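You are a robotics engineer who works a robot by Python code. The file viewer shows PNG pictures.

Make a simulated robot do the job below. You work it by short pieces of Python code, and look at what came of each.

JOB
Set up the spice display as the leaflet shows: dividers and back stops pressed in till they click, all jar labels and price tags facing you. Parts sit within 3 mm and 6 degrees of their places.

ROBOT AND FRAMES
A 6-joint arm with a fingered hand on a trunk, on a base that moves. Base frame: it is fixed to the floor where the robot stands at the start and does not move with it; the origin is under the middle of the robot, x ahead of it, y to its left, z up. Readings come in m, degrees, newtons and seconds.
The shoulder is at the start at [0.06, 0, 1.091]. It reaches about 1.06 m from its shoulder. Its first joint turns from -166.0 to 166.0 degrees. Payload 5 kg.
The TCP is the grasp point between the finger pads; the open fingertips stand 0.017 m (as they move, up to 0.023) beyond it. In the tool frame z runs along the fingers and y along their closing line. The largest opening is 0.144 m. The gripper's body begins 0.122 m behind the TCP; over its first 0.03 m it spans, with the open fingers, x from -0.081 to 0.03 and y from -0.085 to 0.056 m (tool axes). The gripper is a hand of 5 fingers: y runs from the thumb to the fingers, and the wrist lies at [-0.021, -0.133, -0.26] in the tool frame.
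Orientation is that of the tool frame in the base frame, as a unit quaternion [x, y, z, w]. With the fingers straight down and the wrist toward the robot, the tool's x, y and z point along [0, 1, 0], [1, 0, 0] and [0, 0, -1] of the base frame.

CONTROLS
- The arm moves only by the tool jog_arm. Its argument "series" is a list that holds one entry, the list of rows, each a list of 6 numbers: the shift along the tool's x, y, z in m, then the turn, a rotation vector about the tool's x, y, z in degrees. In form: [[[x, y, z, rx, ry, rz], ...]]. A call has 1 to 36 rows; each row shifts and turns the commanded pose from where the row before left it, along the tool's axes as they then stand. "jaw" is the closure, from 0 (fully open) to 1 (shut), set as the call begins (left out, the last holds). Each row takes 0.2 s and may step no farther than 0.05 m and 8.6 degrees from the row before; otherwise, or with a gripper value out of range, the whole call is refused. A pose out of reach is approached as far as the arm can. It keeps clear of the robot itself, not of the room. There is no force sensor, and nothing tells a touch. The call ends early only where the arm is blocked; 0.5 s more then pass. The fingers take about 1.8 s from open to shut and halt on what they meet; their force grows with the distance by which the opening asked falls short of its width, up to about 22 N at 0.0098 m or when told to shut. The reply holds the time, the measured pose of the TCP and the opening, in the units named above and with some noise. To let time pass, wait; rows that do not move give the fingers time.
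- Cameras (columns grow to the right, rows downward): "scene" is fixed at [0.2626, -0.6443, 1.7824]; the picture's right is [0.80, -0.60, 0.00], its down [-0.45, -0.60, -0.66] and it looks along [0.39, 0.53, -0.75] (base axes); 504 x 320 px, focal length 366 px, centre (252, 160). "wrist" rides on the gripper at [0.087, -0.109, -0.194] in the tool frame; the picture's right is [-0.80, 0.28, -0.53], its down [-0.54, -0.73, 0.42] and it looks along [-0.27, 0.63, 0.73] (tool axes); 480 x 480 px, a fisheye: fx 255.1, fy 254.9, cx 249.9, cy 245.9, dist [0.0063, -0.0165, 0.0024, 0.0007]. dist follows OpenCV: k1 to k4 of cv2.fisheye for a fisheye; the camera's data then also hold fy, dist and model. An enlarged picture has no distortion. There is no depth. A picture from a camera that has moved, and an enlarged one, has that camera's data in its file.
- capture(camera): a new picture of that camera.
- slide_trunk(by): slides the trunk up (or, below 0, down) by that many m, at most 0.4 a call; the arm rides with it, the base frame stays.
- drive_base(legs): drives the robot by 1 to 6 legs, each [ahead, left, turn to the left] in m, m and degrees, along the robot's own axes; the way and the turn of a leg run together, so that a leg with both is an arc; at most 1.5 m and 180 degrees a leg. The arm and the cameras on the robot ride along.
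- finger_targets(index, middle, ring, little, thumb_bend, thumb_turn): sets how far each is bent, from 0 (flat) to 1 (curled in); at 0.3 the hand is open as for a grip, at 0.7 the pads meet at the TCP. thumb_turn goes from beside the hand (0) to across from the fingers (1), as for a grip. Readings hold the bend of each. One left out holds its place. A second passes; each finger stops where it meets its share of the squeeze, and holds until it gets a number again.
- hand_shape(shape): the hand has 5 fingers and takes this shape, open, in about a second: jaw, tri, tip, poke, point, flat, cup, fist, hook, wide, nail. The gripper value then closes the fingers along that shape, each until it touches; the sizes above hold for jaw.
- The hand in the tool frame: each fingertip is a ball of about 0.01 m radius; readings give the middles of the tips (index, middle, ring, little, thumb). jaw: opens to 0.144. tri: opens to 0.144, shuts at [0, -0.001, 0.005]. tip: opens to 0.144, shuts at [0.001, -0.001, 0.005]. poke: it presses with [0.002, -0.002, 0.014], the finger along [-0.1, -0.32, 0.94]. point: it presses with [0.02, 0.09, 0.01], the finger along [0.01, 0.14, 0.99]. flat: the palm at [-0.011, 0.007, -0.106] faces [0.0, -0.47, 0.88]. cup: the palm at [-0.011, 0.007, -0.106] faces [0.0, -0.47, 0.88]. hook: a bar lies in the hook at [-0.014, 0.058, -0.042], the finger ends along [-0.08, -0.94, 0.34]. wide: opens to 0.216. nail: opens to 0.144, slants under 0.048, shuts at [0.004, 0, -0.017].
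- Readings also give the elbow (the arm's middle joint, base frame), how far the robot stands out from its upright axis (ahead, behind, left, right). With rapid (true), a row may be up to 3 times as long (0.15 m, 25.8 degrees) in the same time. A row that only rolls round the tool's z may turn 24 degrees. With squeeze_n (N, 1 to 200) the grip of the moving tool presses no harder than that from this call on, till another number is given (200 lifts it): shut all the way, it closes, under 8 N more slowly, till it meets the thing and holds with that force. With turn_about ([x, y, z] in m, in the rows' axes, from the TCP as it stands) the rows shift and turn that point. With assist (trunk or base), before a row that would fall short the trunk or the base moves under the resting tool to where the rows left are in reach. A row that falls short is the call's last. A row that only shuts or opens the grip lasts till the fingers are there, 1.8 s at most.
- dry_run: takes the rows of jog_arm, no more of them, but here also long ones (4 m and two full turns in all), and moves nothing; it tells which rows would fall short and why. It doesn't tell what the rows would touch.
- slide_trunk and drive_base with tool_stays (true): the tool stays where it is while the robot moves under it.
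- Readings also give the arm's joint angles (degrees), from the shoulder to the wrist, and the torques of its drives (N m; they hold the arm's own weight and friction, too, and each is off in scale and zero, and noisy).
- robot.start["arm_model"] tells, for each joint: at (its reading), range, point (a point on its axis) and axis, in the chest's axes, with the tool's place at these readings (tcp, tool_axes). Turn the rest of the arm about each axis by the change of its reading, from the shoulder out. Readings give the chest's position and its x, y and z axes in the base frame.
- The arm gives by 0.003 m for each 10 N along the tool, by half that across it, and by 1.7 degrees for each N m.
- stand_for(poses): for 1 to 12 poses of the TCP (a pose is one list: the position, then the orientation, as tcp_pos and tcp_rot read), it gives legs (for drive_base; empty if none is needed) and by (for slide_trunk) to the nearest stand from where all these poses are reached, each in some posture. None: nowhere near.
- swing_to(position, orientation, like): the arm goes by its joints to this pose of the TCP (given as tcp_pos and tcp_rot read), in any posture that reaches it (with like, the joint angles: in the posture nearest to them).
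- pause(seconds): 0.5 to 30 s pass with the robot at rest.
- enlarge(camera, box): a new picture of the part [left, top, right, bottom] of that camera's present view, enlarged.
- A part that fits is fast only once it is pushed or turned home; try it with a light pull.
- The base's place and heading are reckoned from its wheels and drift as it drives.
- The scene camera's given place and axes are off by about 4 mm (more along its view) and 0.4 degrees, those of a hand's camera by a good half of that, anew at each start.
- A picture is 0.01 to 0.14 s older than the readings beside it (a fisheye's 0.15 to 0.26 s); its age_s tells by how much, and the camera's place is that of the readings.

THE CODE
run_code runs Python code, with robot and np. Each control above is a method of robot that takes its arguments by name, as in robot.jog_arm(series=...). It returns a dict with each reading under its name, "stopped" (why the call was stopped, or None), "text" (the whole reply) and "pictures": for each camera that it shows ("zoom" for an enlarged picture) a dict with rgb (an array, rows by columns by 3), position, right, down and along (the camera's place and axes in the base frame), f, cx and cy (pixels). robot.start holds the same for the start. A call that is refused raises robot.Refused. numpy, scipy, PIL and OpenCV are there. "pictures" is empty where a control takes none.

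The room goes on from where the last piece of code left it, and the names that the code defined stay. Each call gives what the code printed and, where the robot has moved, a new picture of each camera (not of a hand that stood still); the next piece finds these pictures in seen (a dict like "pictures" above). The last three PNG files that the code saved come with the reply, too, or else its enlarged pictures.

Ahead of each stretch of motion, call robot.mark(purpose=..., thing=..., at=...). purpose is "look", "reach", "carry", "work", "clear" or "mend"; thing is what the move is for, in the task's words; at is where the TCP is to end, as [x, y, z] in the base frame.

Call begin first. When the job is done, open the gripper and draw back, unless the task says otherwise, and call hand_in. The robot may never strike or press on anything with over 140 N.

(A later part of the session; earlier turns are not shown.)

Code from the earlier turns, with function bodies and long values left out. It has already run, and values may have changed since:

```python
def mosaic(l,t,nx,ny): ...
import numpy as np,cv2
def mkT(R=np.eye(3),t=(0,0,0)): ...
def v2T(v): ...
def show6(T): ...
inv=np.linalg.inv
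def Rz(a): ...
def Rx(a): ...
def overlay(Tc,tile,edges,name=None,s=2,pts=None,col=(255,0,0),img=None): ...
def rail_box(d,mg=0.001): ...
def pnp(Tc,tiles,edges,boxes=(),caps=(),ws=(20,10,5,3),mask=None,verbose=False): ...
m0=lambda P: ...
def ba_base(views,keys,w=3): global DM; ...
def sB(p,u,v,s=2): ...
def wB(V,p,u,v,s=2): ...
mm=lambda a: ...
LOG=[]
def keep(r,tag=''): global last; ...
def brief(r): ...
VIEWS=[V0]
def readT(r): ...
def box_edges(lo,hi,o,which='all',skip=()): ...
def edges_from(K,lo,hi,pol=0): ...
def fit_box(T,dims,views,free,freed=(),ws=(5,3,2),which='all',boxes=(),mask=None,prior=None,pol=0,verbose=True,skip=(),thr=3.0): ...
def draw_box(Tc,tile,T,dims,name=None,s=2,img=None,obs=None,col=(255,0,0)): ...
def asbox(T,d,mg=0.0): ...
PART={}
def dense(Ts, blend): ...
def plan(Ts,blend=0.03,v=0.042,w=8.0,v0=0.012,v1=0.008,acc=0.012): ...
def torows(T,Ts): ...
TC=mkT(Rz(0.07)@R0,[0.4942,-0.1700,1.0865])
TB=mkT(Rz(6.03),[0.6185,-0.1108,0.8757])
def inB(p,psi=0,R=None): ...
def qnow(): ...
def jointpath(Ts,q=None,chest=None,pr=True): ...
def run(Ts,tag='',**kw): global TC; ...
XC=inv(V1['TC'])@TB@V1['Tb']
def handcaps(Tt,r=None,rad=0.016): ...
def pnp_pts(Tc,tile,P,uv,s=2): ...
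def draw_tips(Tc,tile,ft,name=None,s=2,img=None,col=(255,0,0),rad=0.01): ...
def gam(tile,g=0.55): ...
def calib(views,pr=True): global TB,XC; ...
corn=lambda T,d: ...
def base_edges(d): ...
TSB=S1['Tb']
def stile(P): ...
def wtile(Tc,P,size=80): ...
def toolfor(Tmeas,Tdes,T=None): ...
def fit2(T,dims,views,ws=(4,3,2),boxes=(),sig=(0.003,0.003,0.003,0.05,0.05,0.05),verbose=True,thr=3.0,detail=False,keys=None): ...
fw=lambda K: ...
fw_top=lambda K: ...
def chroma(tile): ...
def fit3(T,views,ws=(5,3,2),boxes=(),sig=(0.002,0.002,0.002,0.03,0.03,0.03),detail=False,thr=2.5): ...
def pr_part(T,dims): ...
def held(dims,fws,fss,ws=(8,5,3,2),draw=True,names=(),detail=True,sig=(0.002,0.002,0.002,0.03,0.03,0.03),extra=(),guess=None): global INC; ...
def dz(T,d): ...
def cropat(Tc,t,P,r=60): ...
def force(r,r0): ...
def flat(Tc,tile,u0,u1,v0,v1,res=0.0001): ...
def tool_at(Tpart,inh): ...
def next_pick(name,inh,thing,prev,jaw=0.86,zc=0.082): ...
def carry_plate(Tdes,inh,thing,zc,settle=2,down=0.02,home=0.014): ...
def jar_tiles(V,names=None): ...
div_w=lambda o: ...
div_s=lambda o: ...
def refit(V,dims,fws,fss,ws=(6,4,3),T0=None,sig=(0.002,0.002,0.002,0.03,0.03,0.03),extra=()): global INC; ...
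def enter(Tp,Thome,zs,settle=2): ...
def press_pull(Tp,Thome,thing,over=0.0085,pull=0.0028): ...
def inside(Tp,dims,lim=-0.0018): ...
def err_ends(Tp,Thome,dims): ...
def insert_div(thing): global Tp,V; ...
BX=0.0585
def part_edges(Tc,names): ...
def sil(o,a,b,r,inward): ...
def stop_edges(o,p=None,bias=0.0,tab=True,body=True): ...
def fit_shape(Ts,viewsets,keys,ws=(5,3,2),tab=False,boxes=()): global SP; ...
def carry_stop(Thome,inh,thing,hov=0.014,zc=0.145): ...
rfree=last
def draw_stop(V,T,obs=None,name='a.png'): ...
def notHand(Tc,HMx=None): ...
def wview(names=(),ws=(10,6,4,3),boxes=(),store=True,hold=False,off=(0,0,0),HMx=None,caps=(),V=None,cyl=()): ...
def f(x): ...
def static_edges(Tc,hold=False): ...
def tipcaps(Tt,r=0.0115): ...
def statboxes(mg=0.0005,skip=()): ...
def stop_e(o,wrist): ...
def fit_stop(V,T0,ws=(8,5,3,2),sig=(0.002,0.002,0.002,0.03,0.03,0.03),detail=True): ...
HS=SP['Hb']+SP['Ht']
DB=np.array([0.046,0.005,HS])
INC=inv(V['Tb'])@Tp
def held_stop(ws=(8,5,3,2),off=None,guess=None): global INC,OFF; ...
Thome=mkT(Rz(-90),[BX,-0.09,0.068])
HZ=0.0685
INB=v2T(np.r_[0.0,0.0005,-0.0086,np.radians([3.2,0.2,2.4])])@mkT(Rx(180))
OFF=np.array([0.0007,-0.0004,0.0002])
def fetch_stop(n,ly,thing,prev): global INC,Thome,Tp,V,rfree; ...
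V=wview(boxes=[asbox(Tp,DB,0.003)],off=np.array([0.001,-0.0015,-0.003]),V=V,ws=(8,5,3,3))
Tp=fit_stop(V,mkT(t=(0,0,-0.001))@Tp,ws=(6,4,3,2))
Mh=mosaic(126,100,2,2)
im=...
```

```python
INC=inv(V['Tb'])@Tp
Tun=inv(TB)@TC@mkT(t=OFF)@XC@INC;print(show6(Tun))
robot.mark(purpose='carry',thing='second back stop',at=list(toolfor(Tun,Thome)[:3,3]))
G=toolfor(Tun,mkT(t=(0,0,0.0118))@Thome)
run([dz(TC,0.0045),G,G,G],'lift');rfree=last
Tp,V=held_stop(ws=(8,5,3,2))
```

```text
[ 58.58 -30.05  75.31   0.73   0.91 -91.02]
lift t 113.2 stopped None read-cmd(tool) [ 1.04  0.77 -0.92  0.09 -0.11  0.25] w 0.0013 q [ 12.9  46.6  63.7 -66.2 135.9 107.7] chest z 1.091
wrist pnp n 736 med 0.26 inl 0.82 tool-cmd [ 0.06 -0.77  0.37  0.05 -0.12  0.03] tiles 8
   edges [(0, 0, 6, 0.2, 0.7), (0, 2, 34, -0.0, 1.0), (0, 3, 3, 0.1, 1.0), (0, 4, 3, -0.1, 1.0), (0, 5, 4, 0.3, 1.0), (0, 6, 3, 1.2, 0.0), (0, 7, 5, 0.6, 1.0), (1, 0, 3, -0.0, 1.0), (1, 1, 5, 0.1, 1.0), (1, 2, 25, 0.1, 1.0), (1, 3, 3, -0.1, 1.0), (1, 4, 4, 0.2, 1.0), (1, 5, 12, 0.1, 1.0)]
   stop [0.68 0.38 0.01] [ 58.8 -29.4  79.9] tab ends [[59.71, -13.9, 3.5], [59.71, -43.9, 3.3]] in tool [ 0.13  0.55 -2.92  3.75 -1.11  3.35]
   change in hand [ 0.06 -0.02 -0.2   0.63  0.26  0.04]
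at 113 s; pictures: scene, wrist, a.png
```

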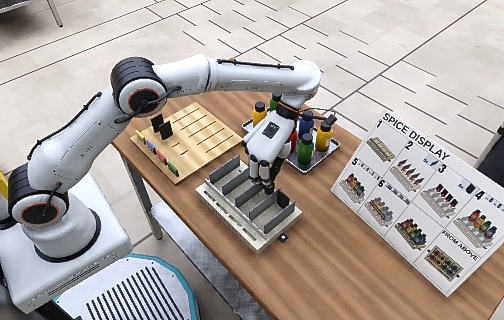

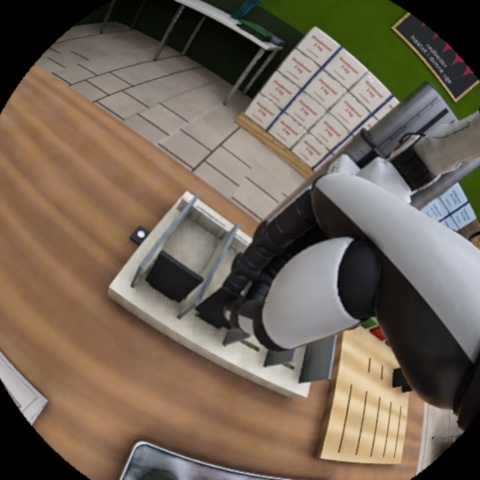

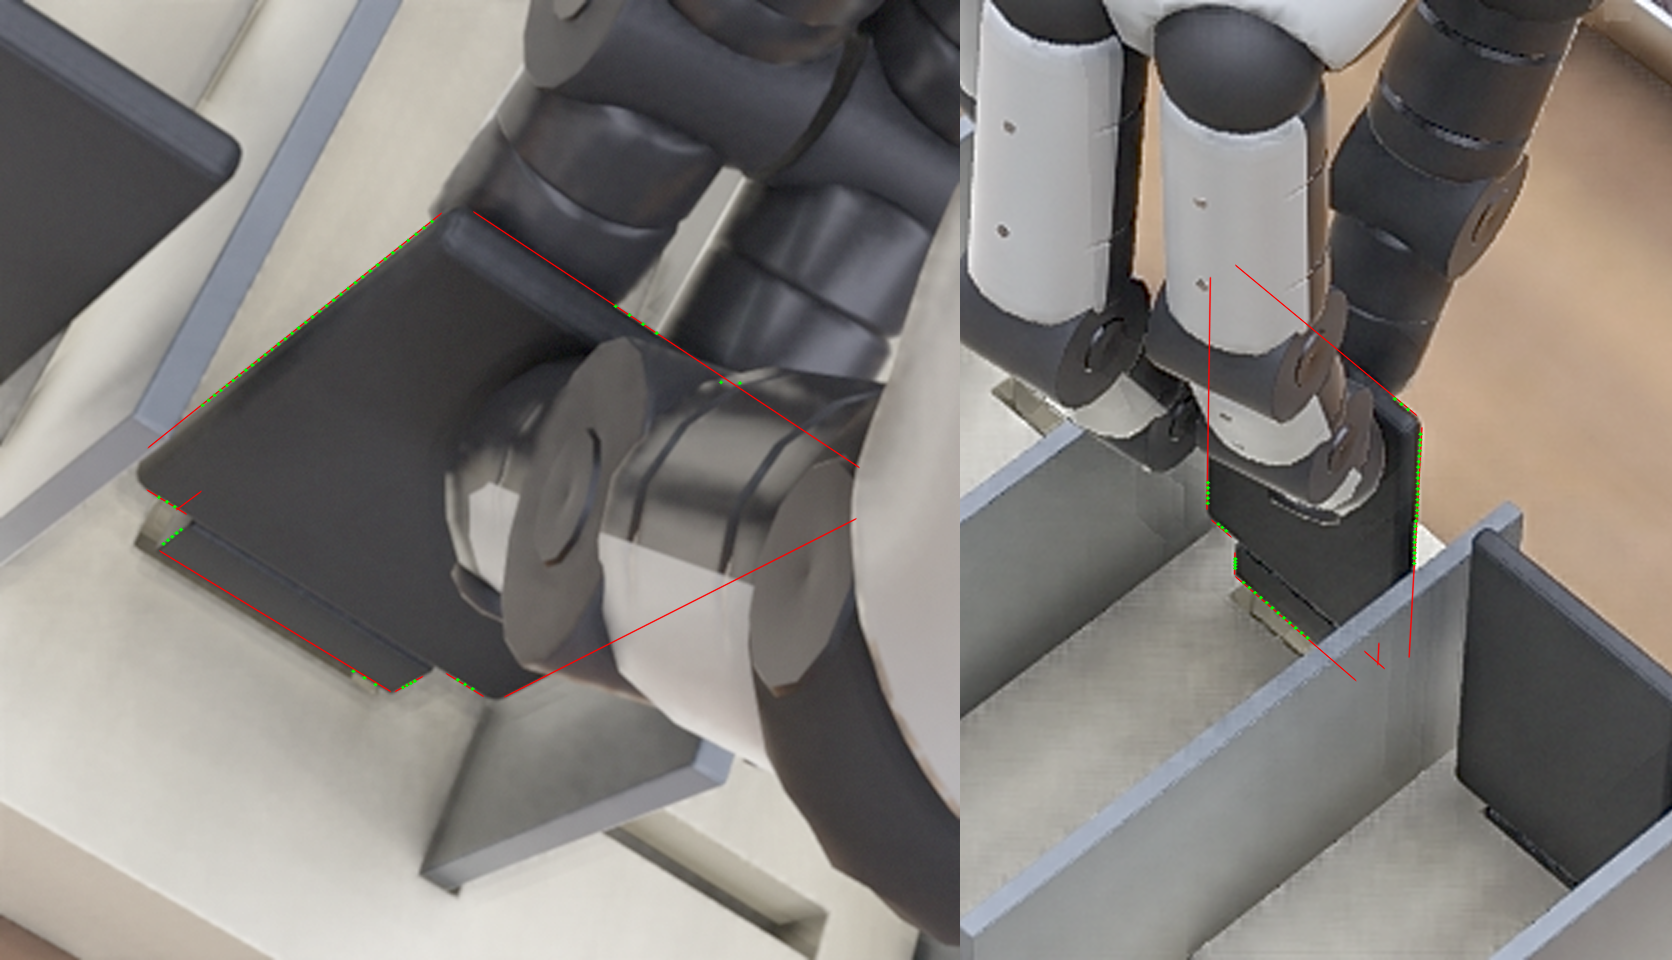

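```python
def finish_stop(thing):
    global Tp,V
    enter(Tp,Thome,[0.0112,0.0104,0.0092,0.0072,0.0048]);print('force',force(last,rfree))
    Tp,V=held_stop(ws=(5,3,2))
    if inside(Tp,(0.03,0.005,HS),-0.0015):
        press_pull(Tp,Thome,thing);Tp,V=held_stop(ws=(6,4,3),off=np.array([0.0004,-0.0005,0.0022]))
finish_stop('second back stop')
```

```text
enter t 114.6 stopped None read-cmd(tool) [ 0.91  1.39 -0.95 -0.21 -0.21  0.23] w 0.0021 q [ 12.8  47.9  62.9 -67.4 136.9 107.2] chest z 1.091
force [-0.2  0.   1.8]
wrist pnp n 591 med 0.22 inl 0.8 tool-cmd [ 0.13 -0.2   0.08 -0.32 -0.1  -0.01] tiles 7
   edges [(0, 0, 4, 0.1, 1.0), (0, 2, 27, -0.0, 1.0), (0, 3, 3, 0.2, 1.0), (0, 4, 3, -0.1, 1.0), (0, 5, 4, 0.4, 1.0), (0, 7, 4, 0.8, 1.0), (1, 0, 3, -0.2, 1.0), (1, 1, 6, 0.4, 1.0), (1, 2, 19, 0.1, 1.0), (1, 3, 3, 0.1, 1.0), (1, 4, 4, 0.0, 1.0)]
   stop [-0.29  0.29  0.48] [ 58.5 -30.1  73.9] tab ends [[57.95, -14.68, -2.51], [58.2, -44.68, -2.66]] in tool [ 0.13  0.07 -3.25  3.85 -1.42  2.89]
   change in hand [-0.03  0.49  0.29  0.09  0.32  0.45]
press t 115.8 stopped None read-cmd(tool) [ 1.53  1.68 -8.46 -0.16  0.2   0.4 ] w 0.003 q [ 12.7  48.4  63.  -66.4 135.5 108.7] chest z 1.0922
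   force [  0.6   0.2 -15.8]
pull t 117.2 stopped None read-cmd(tool) [ 0.76  0.23 -1.95 -0.13 -0.12  0.23] w 0.0025 q [ 12.7  48.   62.9 -67.1 136.5 107.6] chest z 1.0908
   force [-0.7 -0.1 -0.2]
wrist pnp n 624 med 0.22 inl 0.87 tool-cmd [-0.28 -0.83 -0.87 -0.26 -0.06 -0.01] tiles 8
   edges [(0, 0, 5, 0.3, 1.0), (0, 2, 26, -0.1, 1.0), (0, 3, 3, 0.0, 1.0), (0, 4, 3, -0.0, 1.0), (0, 5, 2, 0.7, 1.0), (0, 7, 3, 1.2, 0.3), (1, 0, 5, -0.5, 0.6), (1, 1, 6, 0.2, 1.0), (1, 2, 19, 0.3, 1.0), (1, 3, 3, 0.0, 1.0), (1, 4, 2, 0.3, 1.0)]
   stop [-0.26  0.15  0.45] [ 58.9 -29.9  72.3] tab ends [[58.41, -14.66, -4.18], [58.65, -44.66, -4.26]] in tool [ 0.41  0.37 -3.3   3.81 -1.32  2.93]
   change in hand [ 0.29 -0.27  0.08 -0.04 -0.1  -0.03]
at 117 s; pictures: scene, wrist, a.png
```

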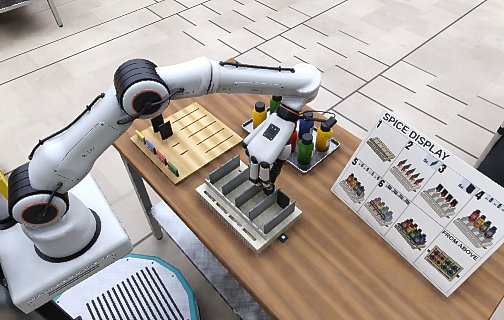

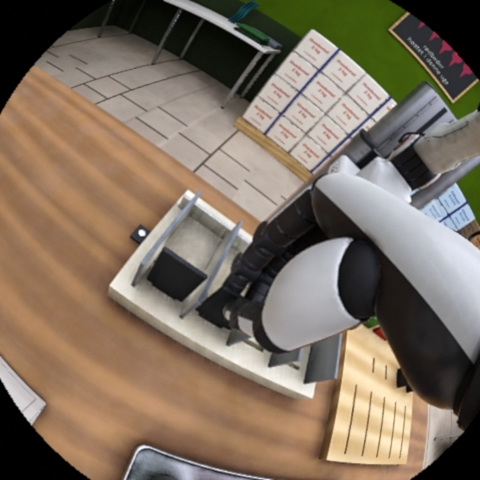

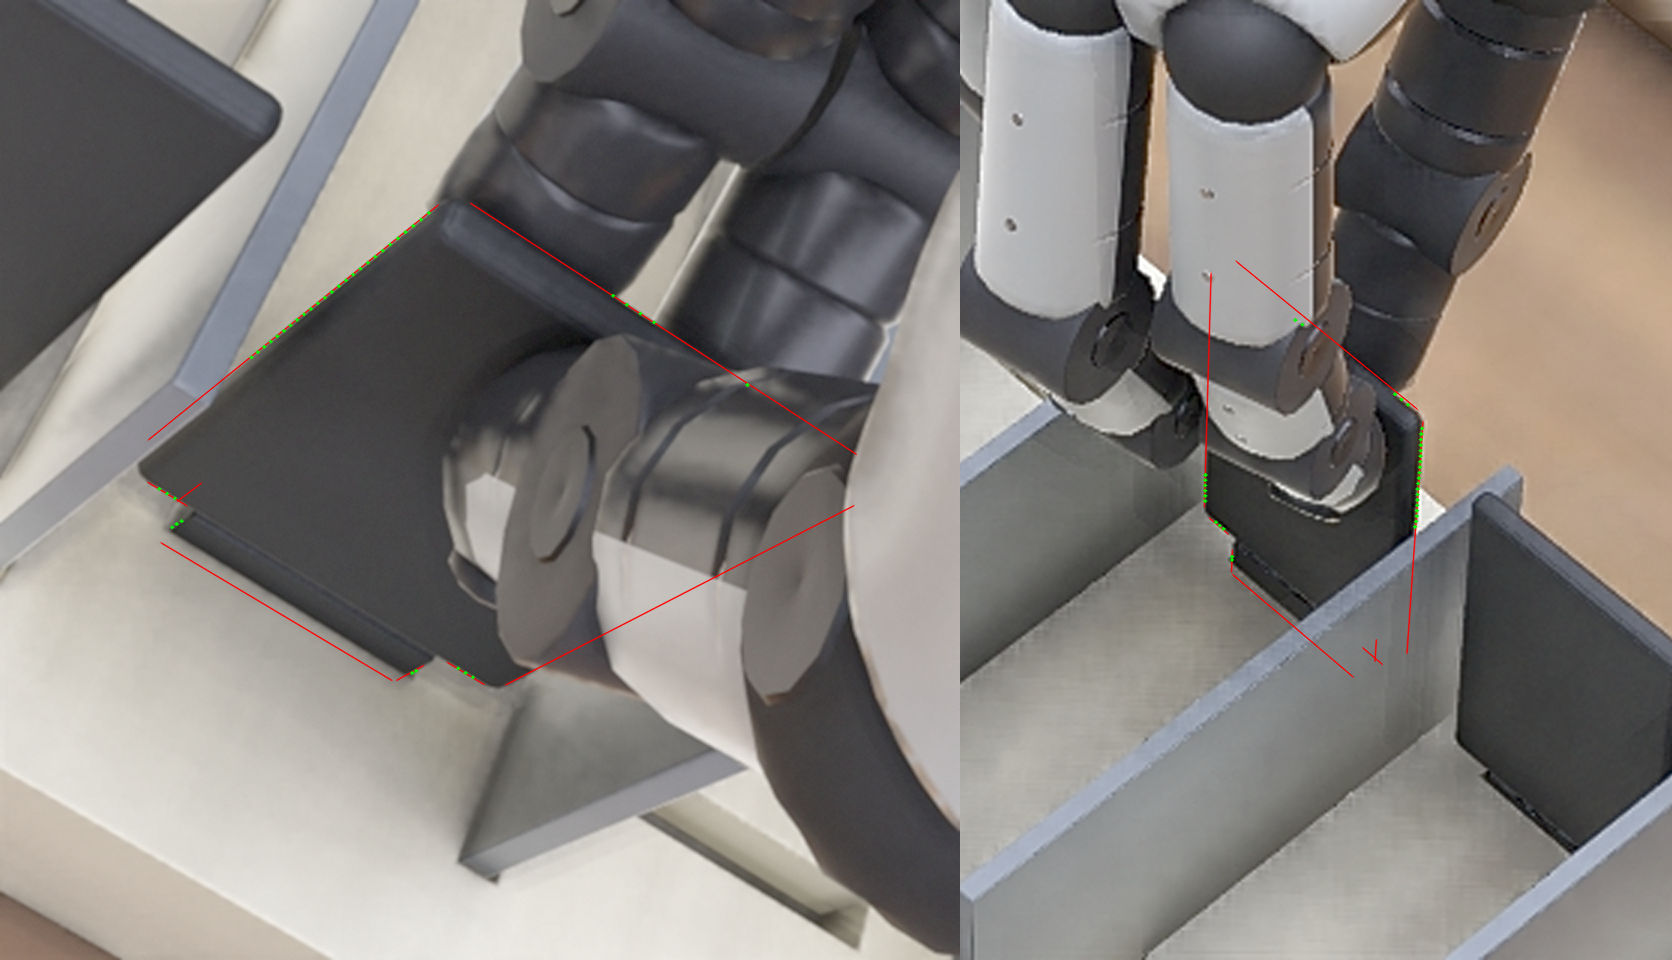

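```python
robot.mark(purpose='work',thing='second back stop',at=list(toolfor(Tp,Thome)[:3,3]))
G=dz(TC,0.0085)
run([dz(TC,0.005),G,G,G],'lift');rfree=last
Tp,V=held_stop(ws=(8,5,3,2),off=np.array([0,-0.0006,0]))
enter(Tp,Thome,[0.0108,0.0092,0.0072,0.0048]);print('force',force(last,rfree))
Tp,V=held_stop(ws=(5,3,2),off=np.array([0,-0.0004,0]))
def press(Tp,Thome,over):
    global AH
    d=Tp[2,3]-Thome[2,3]
    AH=A=mkT(t=TB[:3,:3]@np.r_[0.5*(Thome[:2,3]-Tp[:2,3]),0])@dz(TC,-d)
    run([dz(A,d/2),dz(A,-0.001),dz(A,-over*0.45),dz(A,-over*0.8),dz(A,-over),dz(A,-over),dz(A,-over)],'press');print('   force',force(last,rfree))
if inside(Tp,(0.03,0.005,HS),-0.0015):
    press(Tp,Thome,0.013)
    Tp,V=held_stop(ws=(8,5,3),off=np.array([0.0005,-0.0005,-0.012]))
```

```text
lift t 118.1 stopped None read-cmd(tool) [ 0.96  1.79 -0.44 -0.13 -0.12  0.23] w 0.0025 q [ 12.7  47.6  62.6 -68.2 138.  106.3] chest z 1.0907
wrist pnp n 826 med 0.22 inl 0.82 tool-cmd [-0.2  -0.34  0.25 -0.28 -0.01 -0.02] tiles 9
   edges [(0, 0, 6, 0.1, 0.8), (0, 2, 32, -0.1, 1.0), (0, 3, 3, -0.1, 1.0), (0, 4, 3, -0.3, 1.0), (0, 5, 4, 0.3, 1.0), (0, 6, 17, 0.8, 0.9), (0, 7, 5, 0.4, 1.0), (1, 0, 5, -0.2, 0.6), (1, 1, 6, 0.2, 1.0), (1, 2, 24, 0.2, 1.0), (1, 3, 3, -0.2, 1.0), (1, 4, 4, 0.2, 1.0), (1, 5, 12, 0.3, 1.0)]
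   stop [0.06 0.28 0.47] [ 58.3 -30.   79.8] tab ends [[58.25, -14.64, 3.35], [58.49, -44.64, 3.2]] in tool [ 0.43  0.4  -3.37  4.16 -1.49  2.93]
   change in hand [ 0.02 -0.03  0.07  0.34  0.18 -0.  ]
enter t 119.4 stopped None read-cmd(tool) [ 1.4   1.14 -0.34  0.08 -0.04  0.25] w 0.0025 q [ 12.7  47.8  63.  -66.9 136.4 108.3] chest z 1.0908
force [ 0.4  0.2 -0.2]
wrist pnp n 588 med 0.25 inl 0.84 tool-cmd [ 0.31 -0.76  0.28  0.01 -0.03  0.08] tiles 7
   edges [(0, 0, 6, 0.1, 1.0), (0, 2, 25, -0.0, 1.0), (0, 3, 3, 0.0, 1.0), (0, 4, 3, 0.0, 1.0), (0, 5, 3, 0.1, 1.0), (0, 7, 3, 1.7, 0.3), (1, 0, 5, 0.1, 0.6), (1, 1, 6, 0.3, 1.0), (1, 2, 18, 0.1, 1.0), (1, 3, 3, 0.0, 1.0), (1, 4, 3, 0.1, 1.0)]
   stop [-0.16  0.09 -0.1 ] [ 58.9 -30.4  73.2] tab ends [[58.75, -15.32, -3.23], [58.7, -45.32, -3.28]] in tool [ 0.38  0.38 -3.36  3.7  -1.57  2.93]
   change in hand [-0.05  0.01 -0.01 -0.46  0.07 -0.01]
press t 120.9 stopped None read-cmd(tool) [  1.63   1.68 -12.08   0.47   0.23   0.26] w 0.0033 q [ 12.7  48.1  63.5 -65.5 134.4 110.1] chest z 1.0909
   force [  0.2  -0.7 -25.4]
wrist pnp n 667 med 0.26 inl 0.86 tool-cmd [  0.51  -0.06 -11.05   0.32   0.31   0.14] tiles 9
   edges [(0, 0, 5, 0.0, 0.8), (0, 2, 23, -0.0, 1.0), (0, 3, 3, -0.0, 1.0), (0, 4, 1, 0.0, 1.0), (1, 0, 3, -0.1, 1.0), (1, 1, 4, 0.2, 1.0), (1, 2, 15, 0.1, 1.0), (1, 3, 3, -0.0, 1.0)]
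   stop [-0.31  0.21 -0.09] [ 58.8 -30.2  68.5] tab ends [[58.39, -14.89, -7.98], [58.34, -44.89, -8.08]] in tool [ 0.48  0.48 -4.98  3.23 -2.03  2.86]
   change in hand [ 0.05  0.01  1.62 -0.48  0.45  0.05]
at 121 s; pictures: scene, wrist, a.png
```

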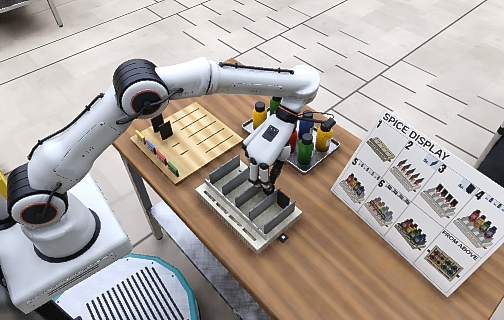

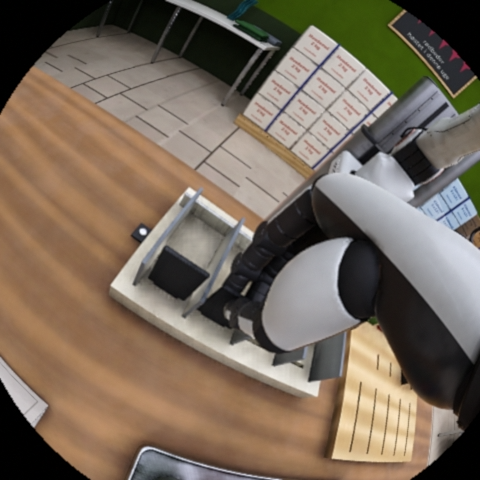

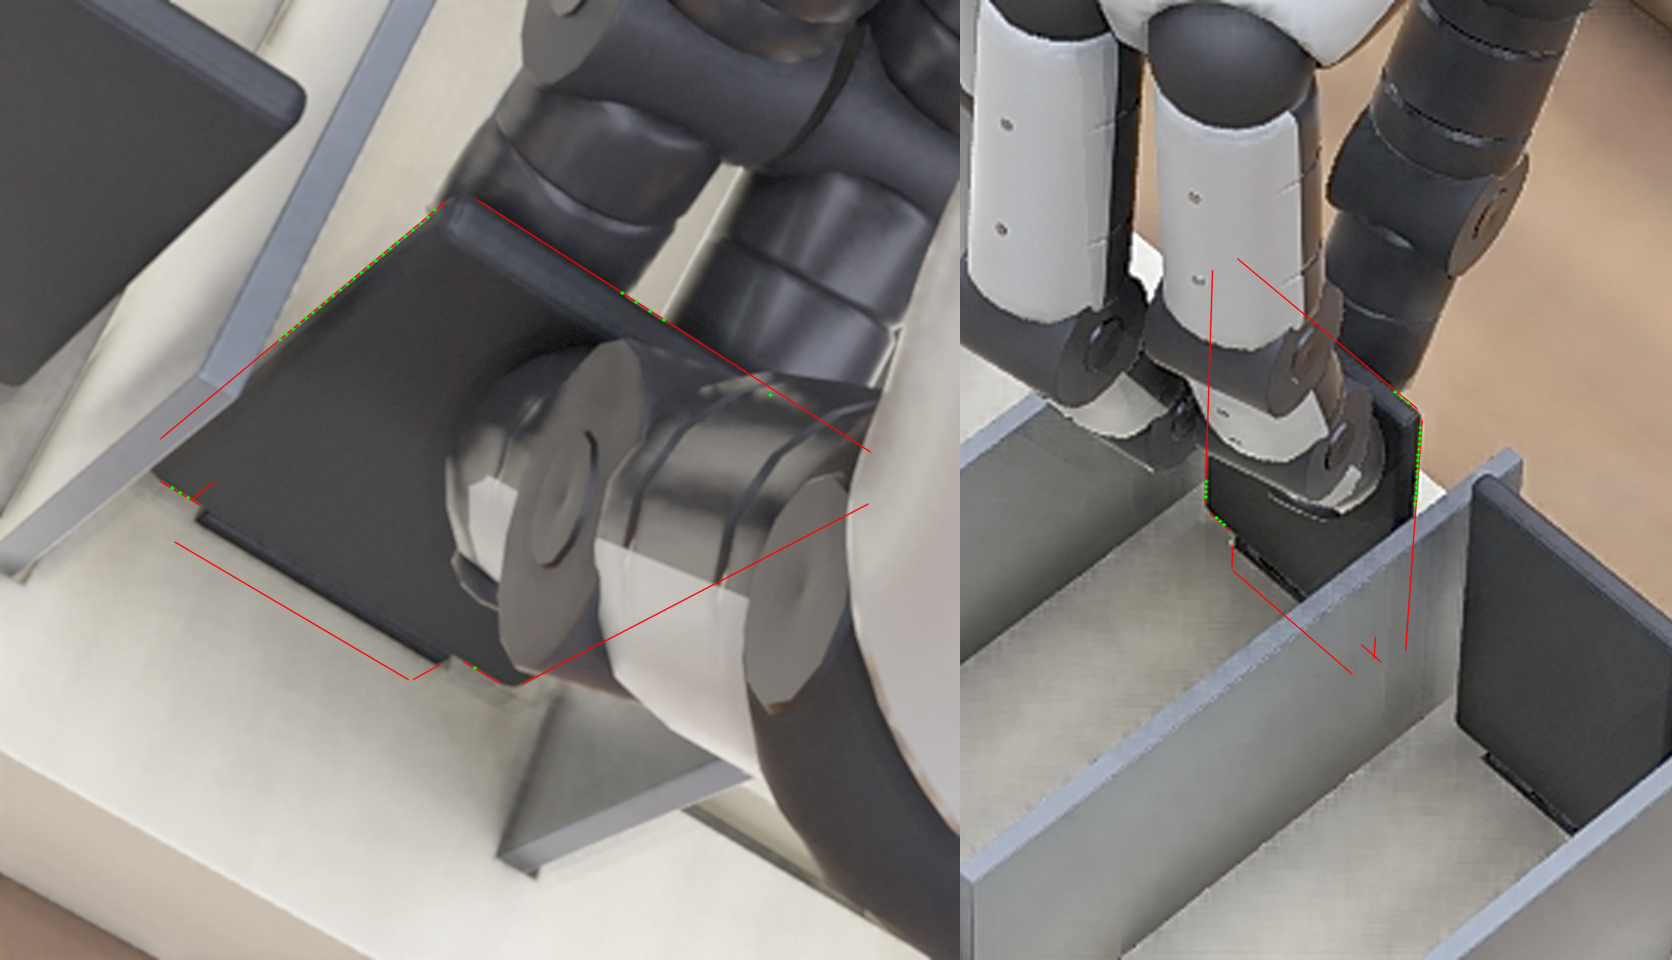

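```python
def pull(p=0.0022):
    d=(inv(TB)@TC)[2,3]-(inv(TB)@AH)[2,3]
    run([dz(AH,d*0.55),dz(AH,d*0.15),dz(AH,p*0.3),dz(AH,p),dz(AH,p),dz(AH,p)],'pull');print('   force',force(last,rfree))
pull()
Tp,V=held_stop(ws=(8,5,3),off=np.array([0.0002,-0.0005,0.0015]))
```

```text
pull t 122.2 stopped None read-cmd(tool) [ 0.26  1.04  0.88 -0.    0.03  0.33] w 0.0025 q [ 12.7  48.   63.3 -66.3 135.6 109. ] chest z 1.0912
   force [0.4 0.7 6.2]
wrist pnp n 588 med 0.25 inl 0.83 tool-cmd [-0.19 -0.9   2.48 -0.08  0.02  0.03] tiles 8
   edges [(0, 0, 5, 0.1, 1.0), (0, 2, 23, 0.0, 1.0), (0, 3, 3, -0.0, 1.0), (0, 4, 3, 0.0, 1.0), (1, 0, 6, -1.4, 0.5), (1, 1, 6, 0.2, 1.0), (1, 2, 16, 0.1, 1.0), (1, 3, 3, -0.1, 1.0)]
   stop [-0.31  0.04 -0.05] [ 58.7 -30.   68.5] tab ends [[58.33, -14.93, -7.94], [58.3, -44.93, -7.96]] in tool [ 0.6   0.36 -3.43  3.64 -1.57  2.92]
   change in hand [ 0.17  0.04 -1.55  0.42 -0.45 -0.04]
at 122 s; pictures: scene, wrist, a.png
```

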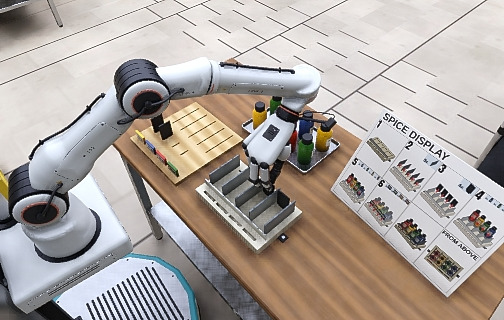

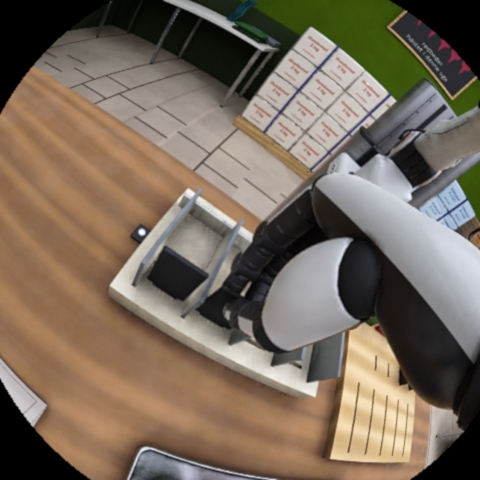

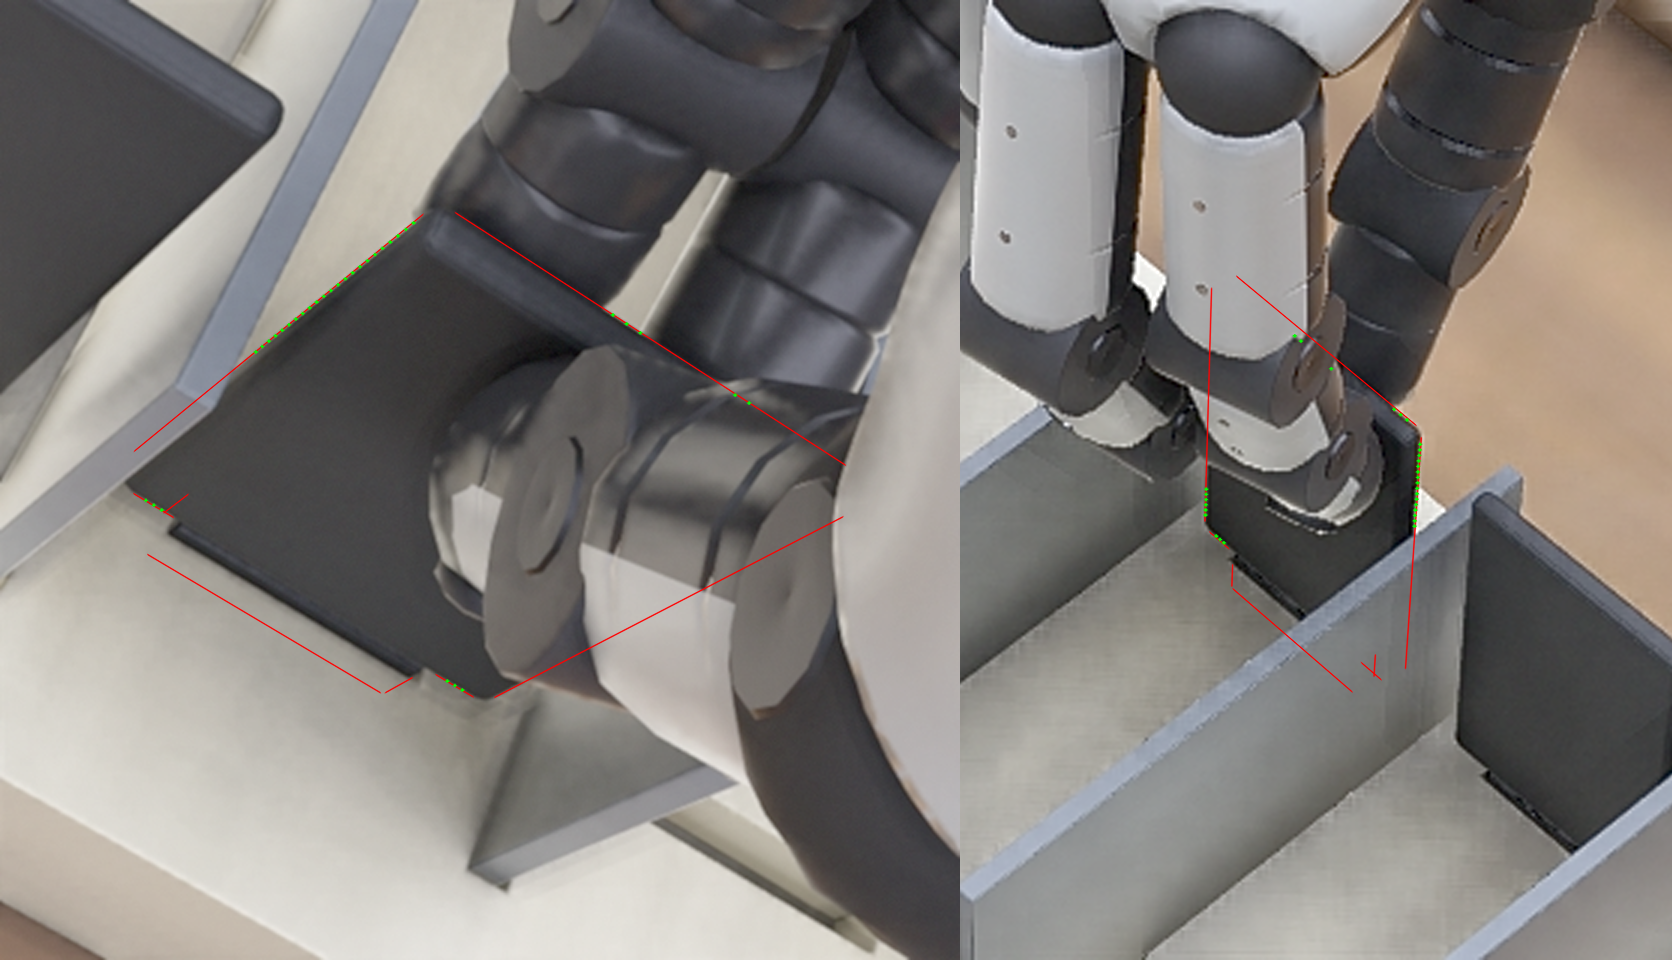

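```python
PART['S3']=[Thome.copy(),np.array([0.046,0.005,0.068])]
OFF=np.array([0.0004,-0.0005,0.0002])
def fetch_stop(n,ly,thing,prev):
    global Thome,INC,rfree,Tp,V
    Ts=next_pick(n,INB,thing,prev,zc=0.112)
    run([TC,TC,TC],'close',jaw=1.0);print(last['fingertips'])
    del PART[n]
    Thome=mkT(Rz(-90),[BX,ly,HZ])
    carry_stop(Thome,INB@mkT(t=(0.0004,0,0)),thing,hov=0.0165)
    INC=inv(XC)@INB;rfree=last
    Tp,V=held_stop(ws=(14,9,5,3,2))
fetch_stop('b2',0.03,'third back stop','second back stop')
```

```text
rows 18 end [-45.  23. 107. -60.  94. 113.] max step [5. 4. 7. 3. 6. 4.] min|j5| 94.0 elbow 61.0 107.0 err 0.0
open t 123.7 stopped None read-cmd(tool) [ 0.36  0.76 -0.74  0.17 -0.12  0.25] w 0.0188 q [ 12.7  47.9  63.2 -66.4 135.9 108.8] chest z 1.0914
reach b2 t 128.4 stopped None read-cmd(tool) [-0.24  0.67 -0.23  0.2  -0.04  0.  ] w 0.0198 q [-44.7  22.5 107.5 -59.9  94.  112.6] chest z 1.0907
close t 130.3 stopped None read-cmd(tool) [-0.33  0.65 -0.04  0.19  0.07  0.23] w 0.0 q [-44.7  22.6 107.4 -59.9  94.1 112.6] chest z 1.0906
[[0.0125, 0.0099, 0.0054], [-0.0116, 0.0092, 0.0054], [-0.0343, -0.0091, -0.0896], [-0.0519, -0.0106, -0.098], [0.0007, -0.0099, 0.0036]]
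rows 20 end [  8.  45.  67. -62. 136. 113.] max step [5. 3. 5. 5. 6. 5.] min|j5| 94.0 elbow 64.0 107.0 err 0.0
tab path [[-20.0, 400.0, -12.0], [-20.0, 400.0, 5.0], [-20.0, 400.0, 30.0], [-18.0, 391.0, 61.0], [-11.0, 361.0, 77.0], [-5.0, 329.0, 78.0], [2.0, 298.0, 78.0], [9.0, 266.0, 78.0], [16.0, 234.0, 78.0], [22.0, 203.0, 78.0], [29.0, 171.0, 78.0], [36.0, 139.0, 78.0], [42.0, 108.0, 78.0], [49.0, 77.0, 78.0], [54.0, 50.0, 78.0], [58.0, 30.0, 67.0], [58.0, 30.0, 44.0], [58.0, 30.0, 27.0], [58.0, 30.0, 15.0], [58.0, 30.0, 9.0]]
carry t 135.3 stopped None read-cmd(tool) [ 1.55  2.11 -0.7   0.07 -0.01  0.15] w 0.0 q [  8.7  44.1  68.  -61.7 135.5 112.9] chest z 1.0914
wrist pnp n 807 med 0.3 inl 0.82 tool-cmd [ 0.41 -0.45 -0.12 -0.09 -0.04 -0.03] tiles 10
   edges [(0, 0, 3, 1.1, 0.0), (0, 2, 28, -0.1, 1.0), (0, 3, 3, -0.1, 1.0), (0, 5, 4, 0.1, 1.0), (0, 6, 19, 0.2, 1.0), (0, 7, 5, 0.2, 1.0), (1, 0, 1, 0.3, 1.0), (1, 1, 5, 0.6, 1.0), (1, 2, 27, 0.2, 1.0), (1, 3, 3, -0.1, 1.0), (1, 4, 4, 0.3, 1.0), (1, 5, 11, 0.1, 1.0)]
   stop [-0.09 -0.22  1.63] [58.9 30.1 85.7] tab ends [[58.36, 44.76, 9.1], [59.21, 14.77, 9.22]] in tool [-0.07  0.6  -9.16  3.19  0.5   0.81]
   change in hand [-0.06 -0.08  0.57 -0.   -0.26  1.6 ]
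at 135 s; pictures: scene, wrist, a.png
```

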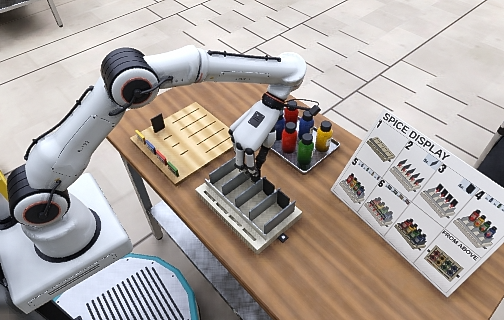

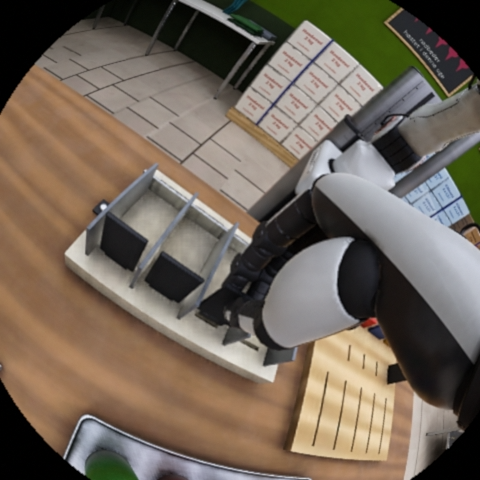

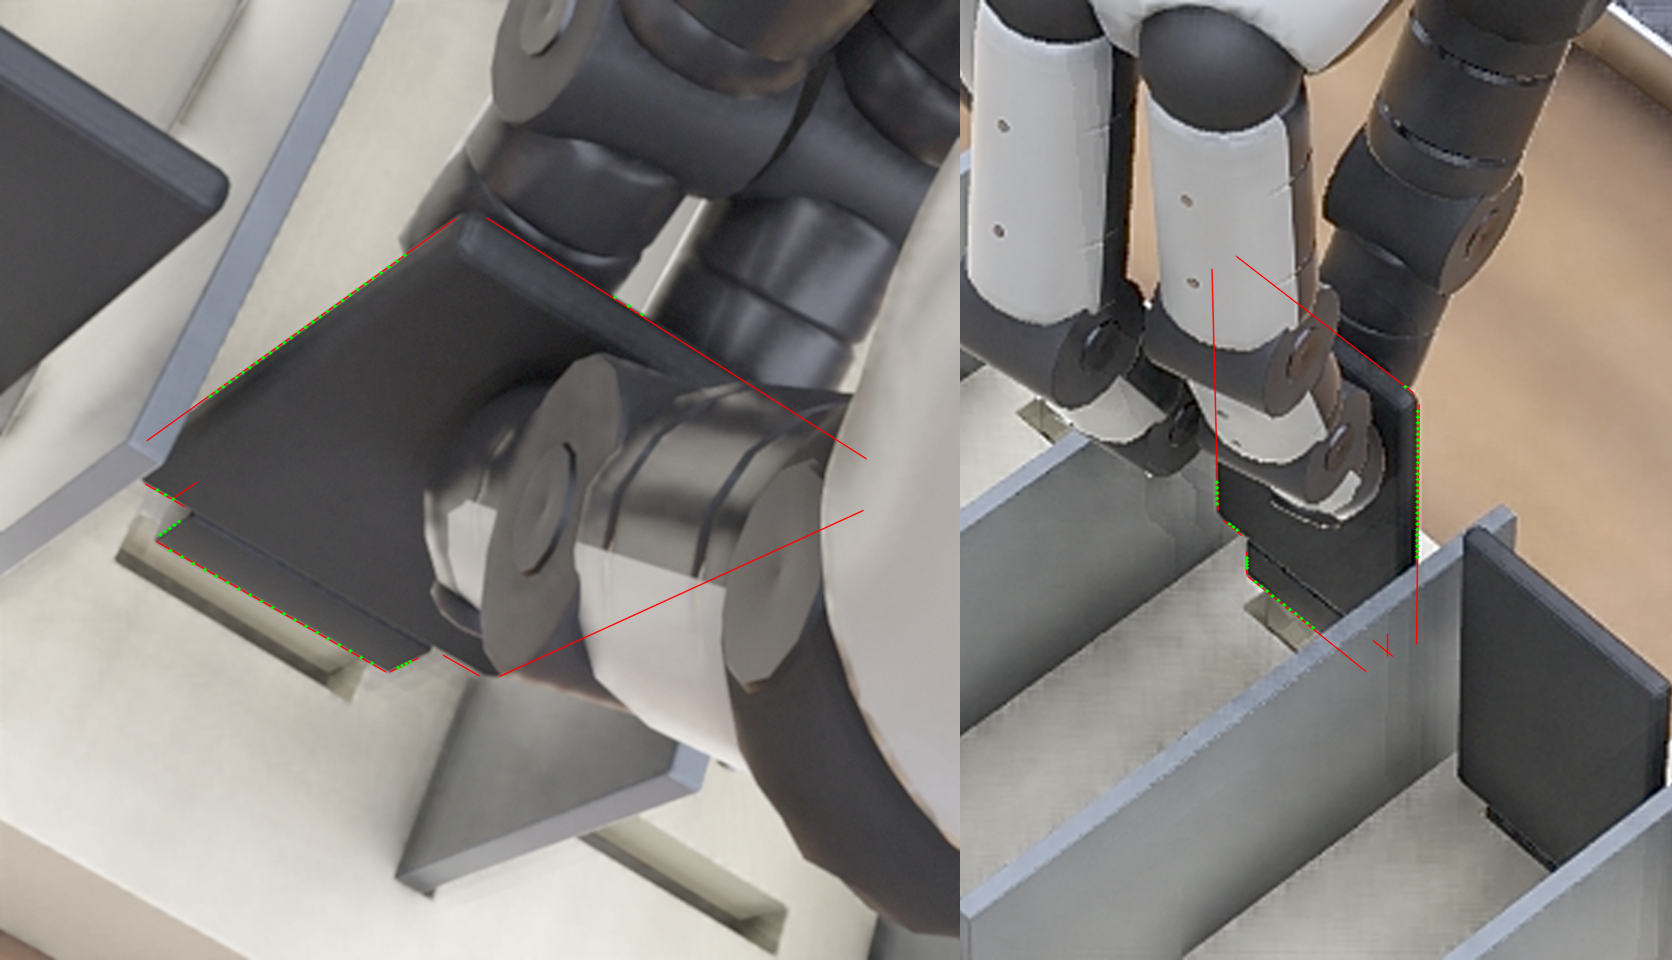

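```python
def finish_stop(thing):
    global Tp,V
    enter(Tp,Thome,[0.0135,0.0112,0.0095,0.0072,0.0048]);print('force',force(last,rfree))
    Tp,V=held_stop(ws=(5,3,2))
    if inside(Tp,(0.03,0.005,HS),-0.0015):
        robot.mark(purpose='work',thing=thing,at=list(dz(TC,Thome[2,3]-Tp[2,3])[:3,3]))
        press(Tp,Thome,0.0125);pull();Tp,V=held_stop(ws=(8,5,3),off=np.array([0.0002,-0.0006,0.0018]))
finish_stop('third back stop')
```

```text
enter t 136.8 stopped None read-cmd(tool) [ 0.36  1.08 -1.61 -0.2   0.24  0.07] w 0.0 q [  9.   45.   68.3 -59.7 133.8 115.5] chest z 1.0913
force [-1.4  0.2  0.7]
wrist pnp n 668 med 0.15 inl 0.86 tool-cmd [-0.17 -0.94 -0.53 -0.3   0.18 -0.12] tiles 9
   edges [(0, 0, 3, 3.1, 0.0), (0, 2, 21, -0.0, 1.0), (0, 3, 3, 0.1, 1.0), (0, 5, 3, 0.2, 1.0), (0, 7, 4, 0.2, 1.0), (1, 1, 4, 0.5, 1.0), (1, 2, 19, 0.1, 1.0), (1, 3, 3, -0.0, 1.0), (1, 4, 3, 0.2, 1.0)]
   stop [-0.56 -0.1  -0.27] [59.  30.7 72.9] tab ends [[58.3, 45.58, -3.66], [58.15, 15.58, -3.6]] in tool [-0.15  0.62 -8.33  2.84  0.37  1.18]
   change in hand [-0.09 -0.07 -0.83 -0.35  0.12 -0.38]
press t 138.3 stopped None read-cmd(tool) [  1.34   0.48 -12.34   0.28   0.43   0.16] w 0.0 q [  9.   45.4  68.5 -58.6 132.2 116.8] chest z 1.0907
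   force [ -0.8   3.  -25.8]
pull t 139.7 stopped None read-cmd(tool) [ 1.03  0.85  2.11 -0.1   0.01  0.07] w 0.0 q [  9.1  45.2  68.5 -59.1 133.1 115.8] chest z 1.0916
   force [-3.1  0.1  6.6]
wrist pnp n 752 med 0.31 inl 0.73 tool-cmd [ 0.09 -0.55  2.45 -0.26  0.06 -0.14] tiles 11
   edges [(0, 0, 6, 0.9, 0.3), (0, 2, 16, -0.0, 0.9), (0, 3, 2, 0.0, 1.0), (1, 1, 3, -0.1, 1.0), (1, 2, 16, 0.0, 1.0), (1, 3, 3, 0.1, 1.0)]
   stop [ 0.47 -0.21  1.01] [57.9 30.  69.3] tab ends [[58.27, 44.74, -7.24], [58.8, 14.75, -7.13]] in tool [-0.09  0.99 -9.88  3.82  0.65 -0.09]
   change in hand [ 0.08 -0.29  1.57  0.98 -0.24  1.28]
at 140 s; pictures: scene, wrist, a.png
```

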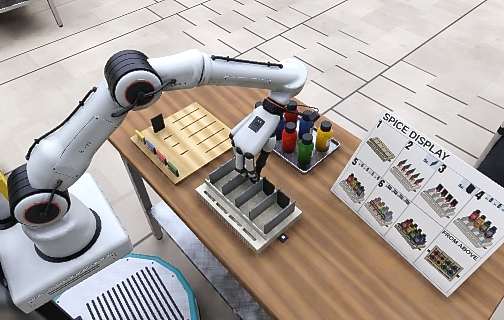

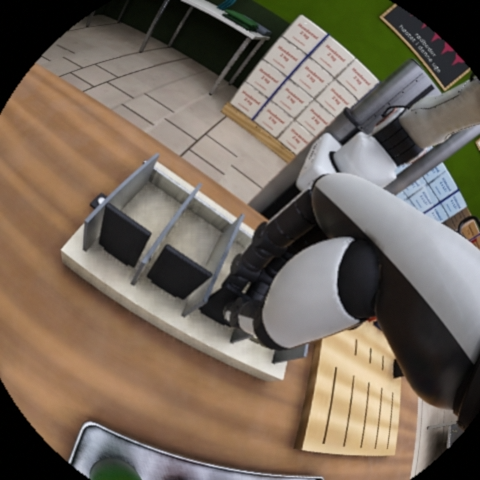

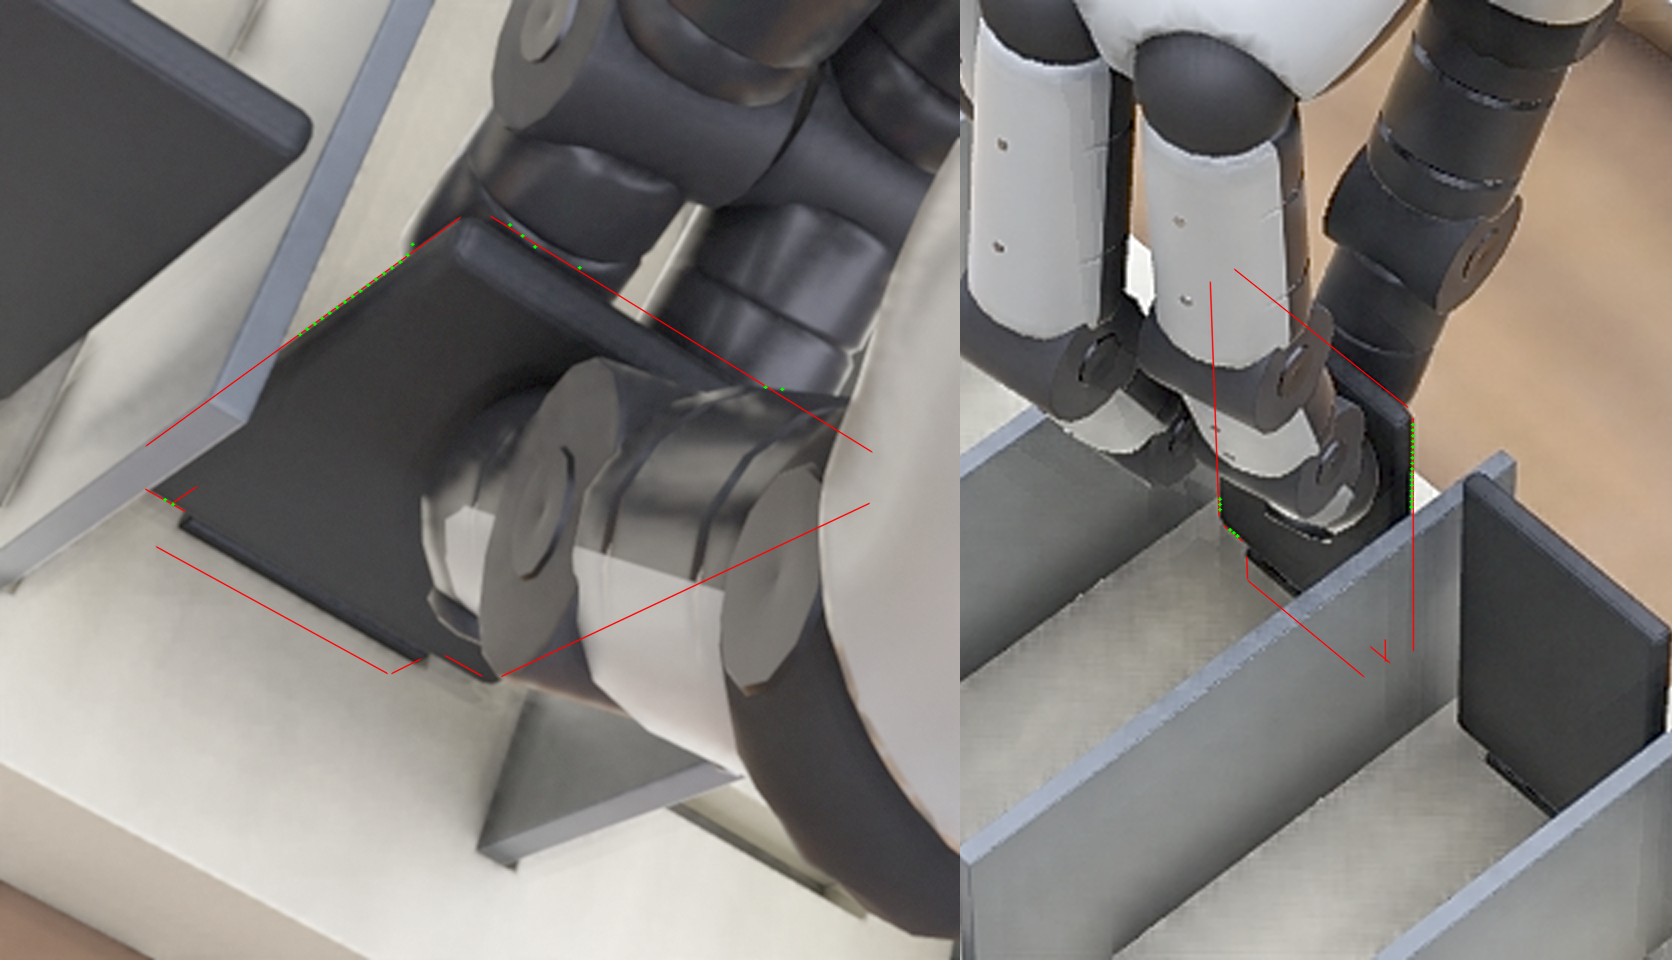

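```python
Tp=fit_stop(V,Thome,ws=(2,2),sig=(0.001,0.001,0.001,0.01,0.01,0.01))
assert abs(Tp[2,3]-HZ)<0.0005
import shutil;shutil.copy('a.png','b.png')
PART['S2']=[Thome.copy(),np.array([0.046,0.005,0.068])]
fetch_stop('b1',0.09,'fourth back stop','third back stop')
```

```text
edges [(0, 0, 3, -0.1, 1.0), (0, 2, 16, 0.0, 1.0), (0, 3, 2, -0.0, 1.0), (1, 1, 3, 0.1, 1.0), (1, 2, 15, -0.1, 1.0), (1, 3, 3, -0.1, 1.0)]
   stop [-0.17  0.13 -0.24] [58.6 29.9 68.4] tab ends [[58.4, 45.1, -8.03], [58.28, 15.1, -8.1]] in tool [ 0.03  0.29 -9.05  3.19  0.27  1.16]
rows 19 end [-49.  27. 100. -60.  99. 112.] max step [5. 3. 5. 3. 5. 3.] min|j5| 99.0 elbow 66.0 100.0 err 0.0
open t 141.2 stopped None read-cmd(tool) [ 1.39  1.97 -0.84 -0.11  0.17  0.07] w 0.0208 q [  9.1  45.2  68.4 -59.4 133.5 115.6] chest z 1.0914
reach b1 t 145.5 stopped None read-cmd(tool) [-0.18 -1.02 -1.6  -0.14 -0.19  0.23] w 0.0208 q [-49.   27.1 100.4 -59.8  99.3 112. ] chest z 1.0902
close t 147.4 stopped None read-cmd(tool) [ 0.27 -0.02 -0.35 -0.14 -0.19  0.34] w 0.0019 q [-49.   27.1 100.5 -59.8  99.4 112.1] chest z 1.0902
[[0.0138, 0.0083, 0.0057], [-0.013, 0.0078, 0.004], [-0.035, -0.0087, -0.09], [-0.0512, -0.0088, -0.0968], [0.0004, -0.013, 0.0031]]
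rows 20 end [  3.  42.  71. -58. 134. 119.] max step [5. 3. 4. 5. 6. 5.] min|j5| 99.0 elbow 68.0 100.0 err 0.0
tab path [[-20.0, 450.0, -12.0], [-20.0, 450.0, 5.0], [-20.0, 450.0, 30.0], [-18.0, 441.0, 61.0], [-11.0, 412.0, 77.0], [-4.0, 381.0, 78.0], [2.0, 350.0, 78.0], [9.0, 319.0, 78.0], [16.0, 289.0, 78.0], [22.0, 258.0, 78.0], [29.0, 227.0, 78.0], [36.0, 196.0, 78.0], [42.0, 165.0, 78.0], [49.0, 136.0, 78.0], [54.0, 110.0, 78.0], [58.0, 90.0, 67.0], [58.0, 90.0, 44.0], [58.0, 90.0, 27.0], [58.0, 90.0, 15.0], [58.0, 90.0, 9.0]]
carry t 152.2 stopped None read-cmd(tool) [ 0.77  1.17 -0.82 -0.18  0.06 -0.01] w 0.0011 q [  3.5  42.   71.6 -57.7 134.4 118.7] chest z 1.0898
wrist pnp n 1122 med 0.3 inl 0.85 tool-cmd [-0.12 -0.42  0.64 -0.36  0.11 -0.17] tiles 11
   edges [(0, 0, 5, 0.2, 0.6), (0, 2, 29, -0.0, 1.0), (0, 3, 3, 0.1, 1.0), (0, 5, 4, 0.1, 1.0), (0, 6, 5, 0.2, 1.0), (0, 7, 5, 0.2, 1.0), (1, 0, 4, -2.0, 0.2), (1, 1, 6, 0.6, 1.0), (1, 2, 25, 0.1, 1.0), (1, 3, 3, -0.2, 1.0), (1, 4, 4, 0.4, 1.0), (1, 5, 8, 0.0, 1.0)]
   stop [-0.1  -0.3   3.95] [61.  89.7 84.7] tab ends [[59.84, 104.3, 8.09], [61.91, 74.37, 8.24]] in tool [ 0.91 -1.51 -9.05  3.44  0.51 -1.37]
   change in hand [ 0.83  2.07  0.33  0.25 -0.2   3.77]
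at 152 s; pictures: scene, wrist, b.png, a.png
```

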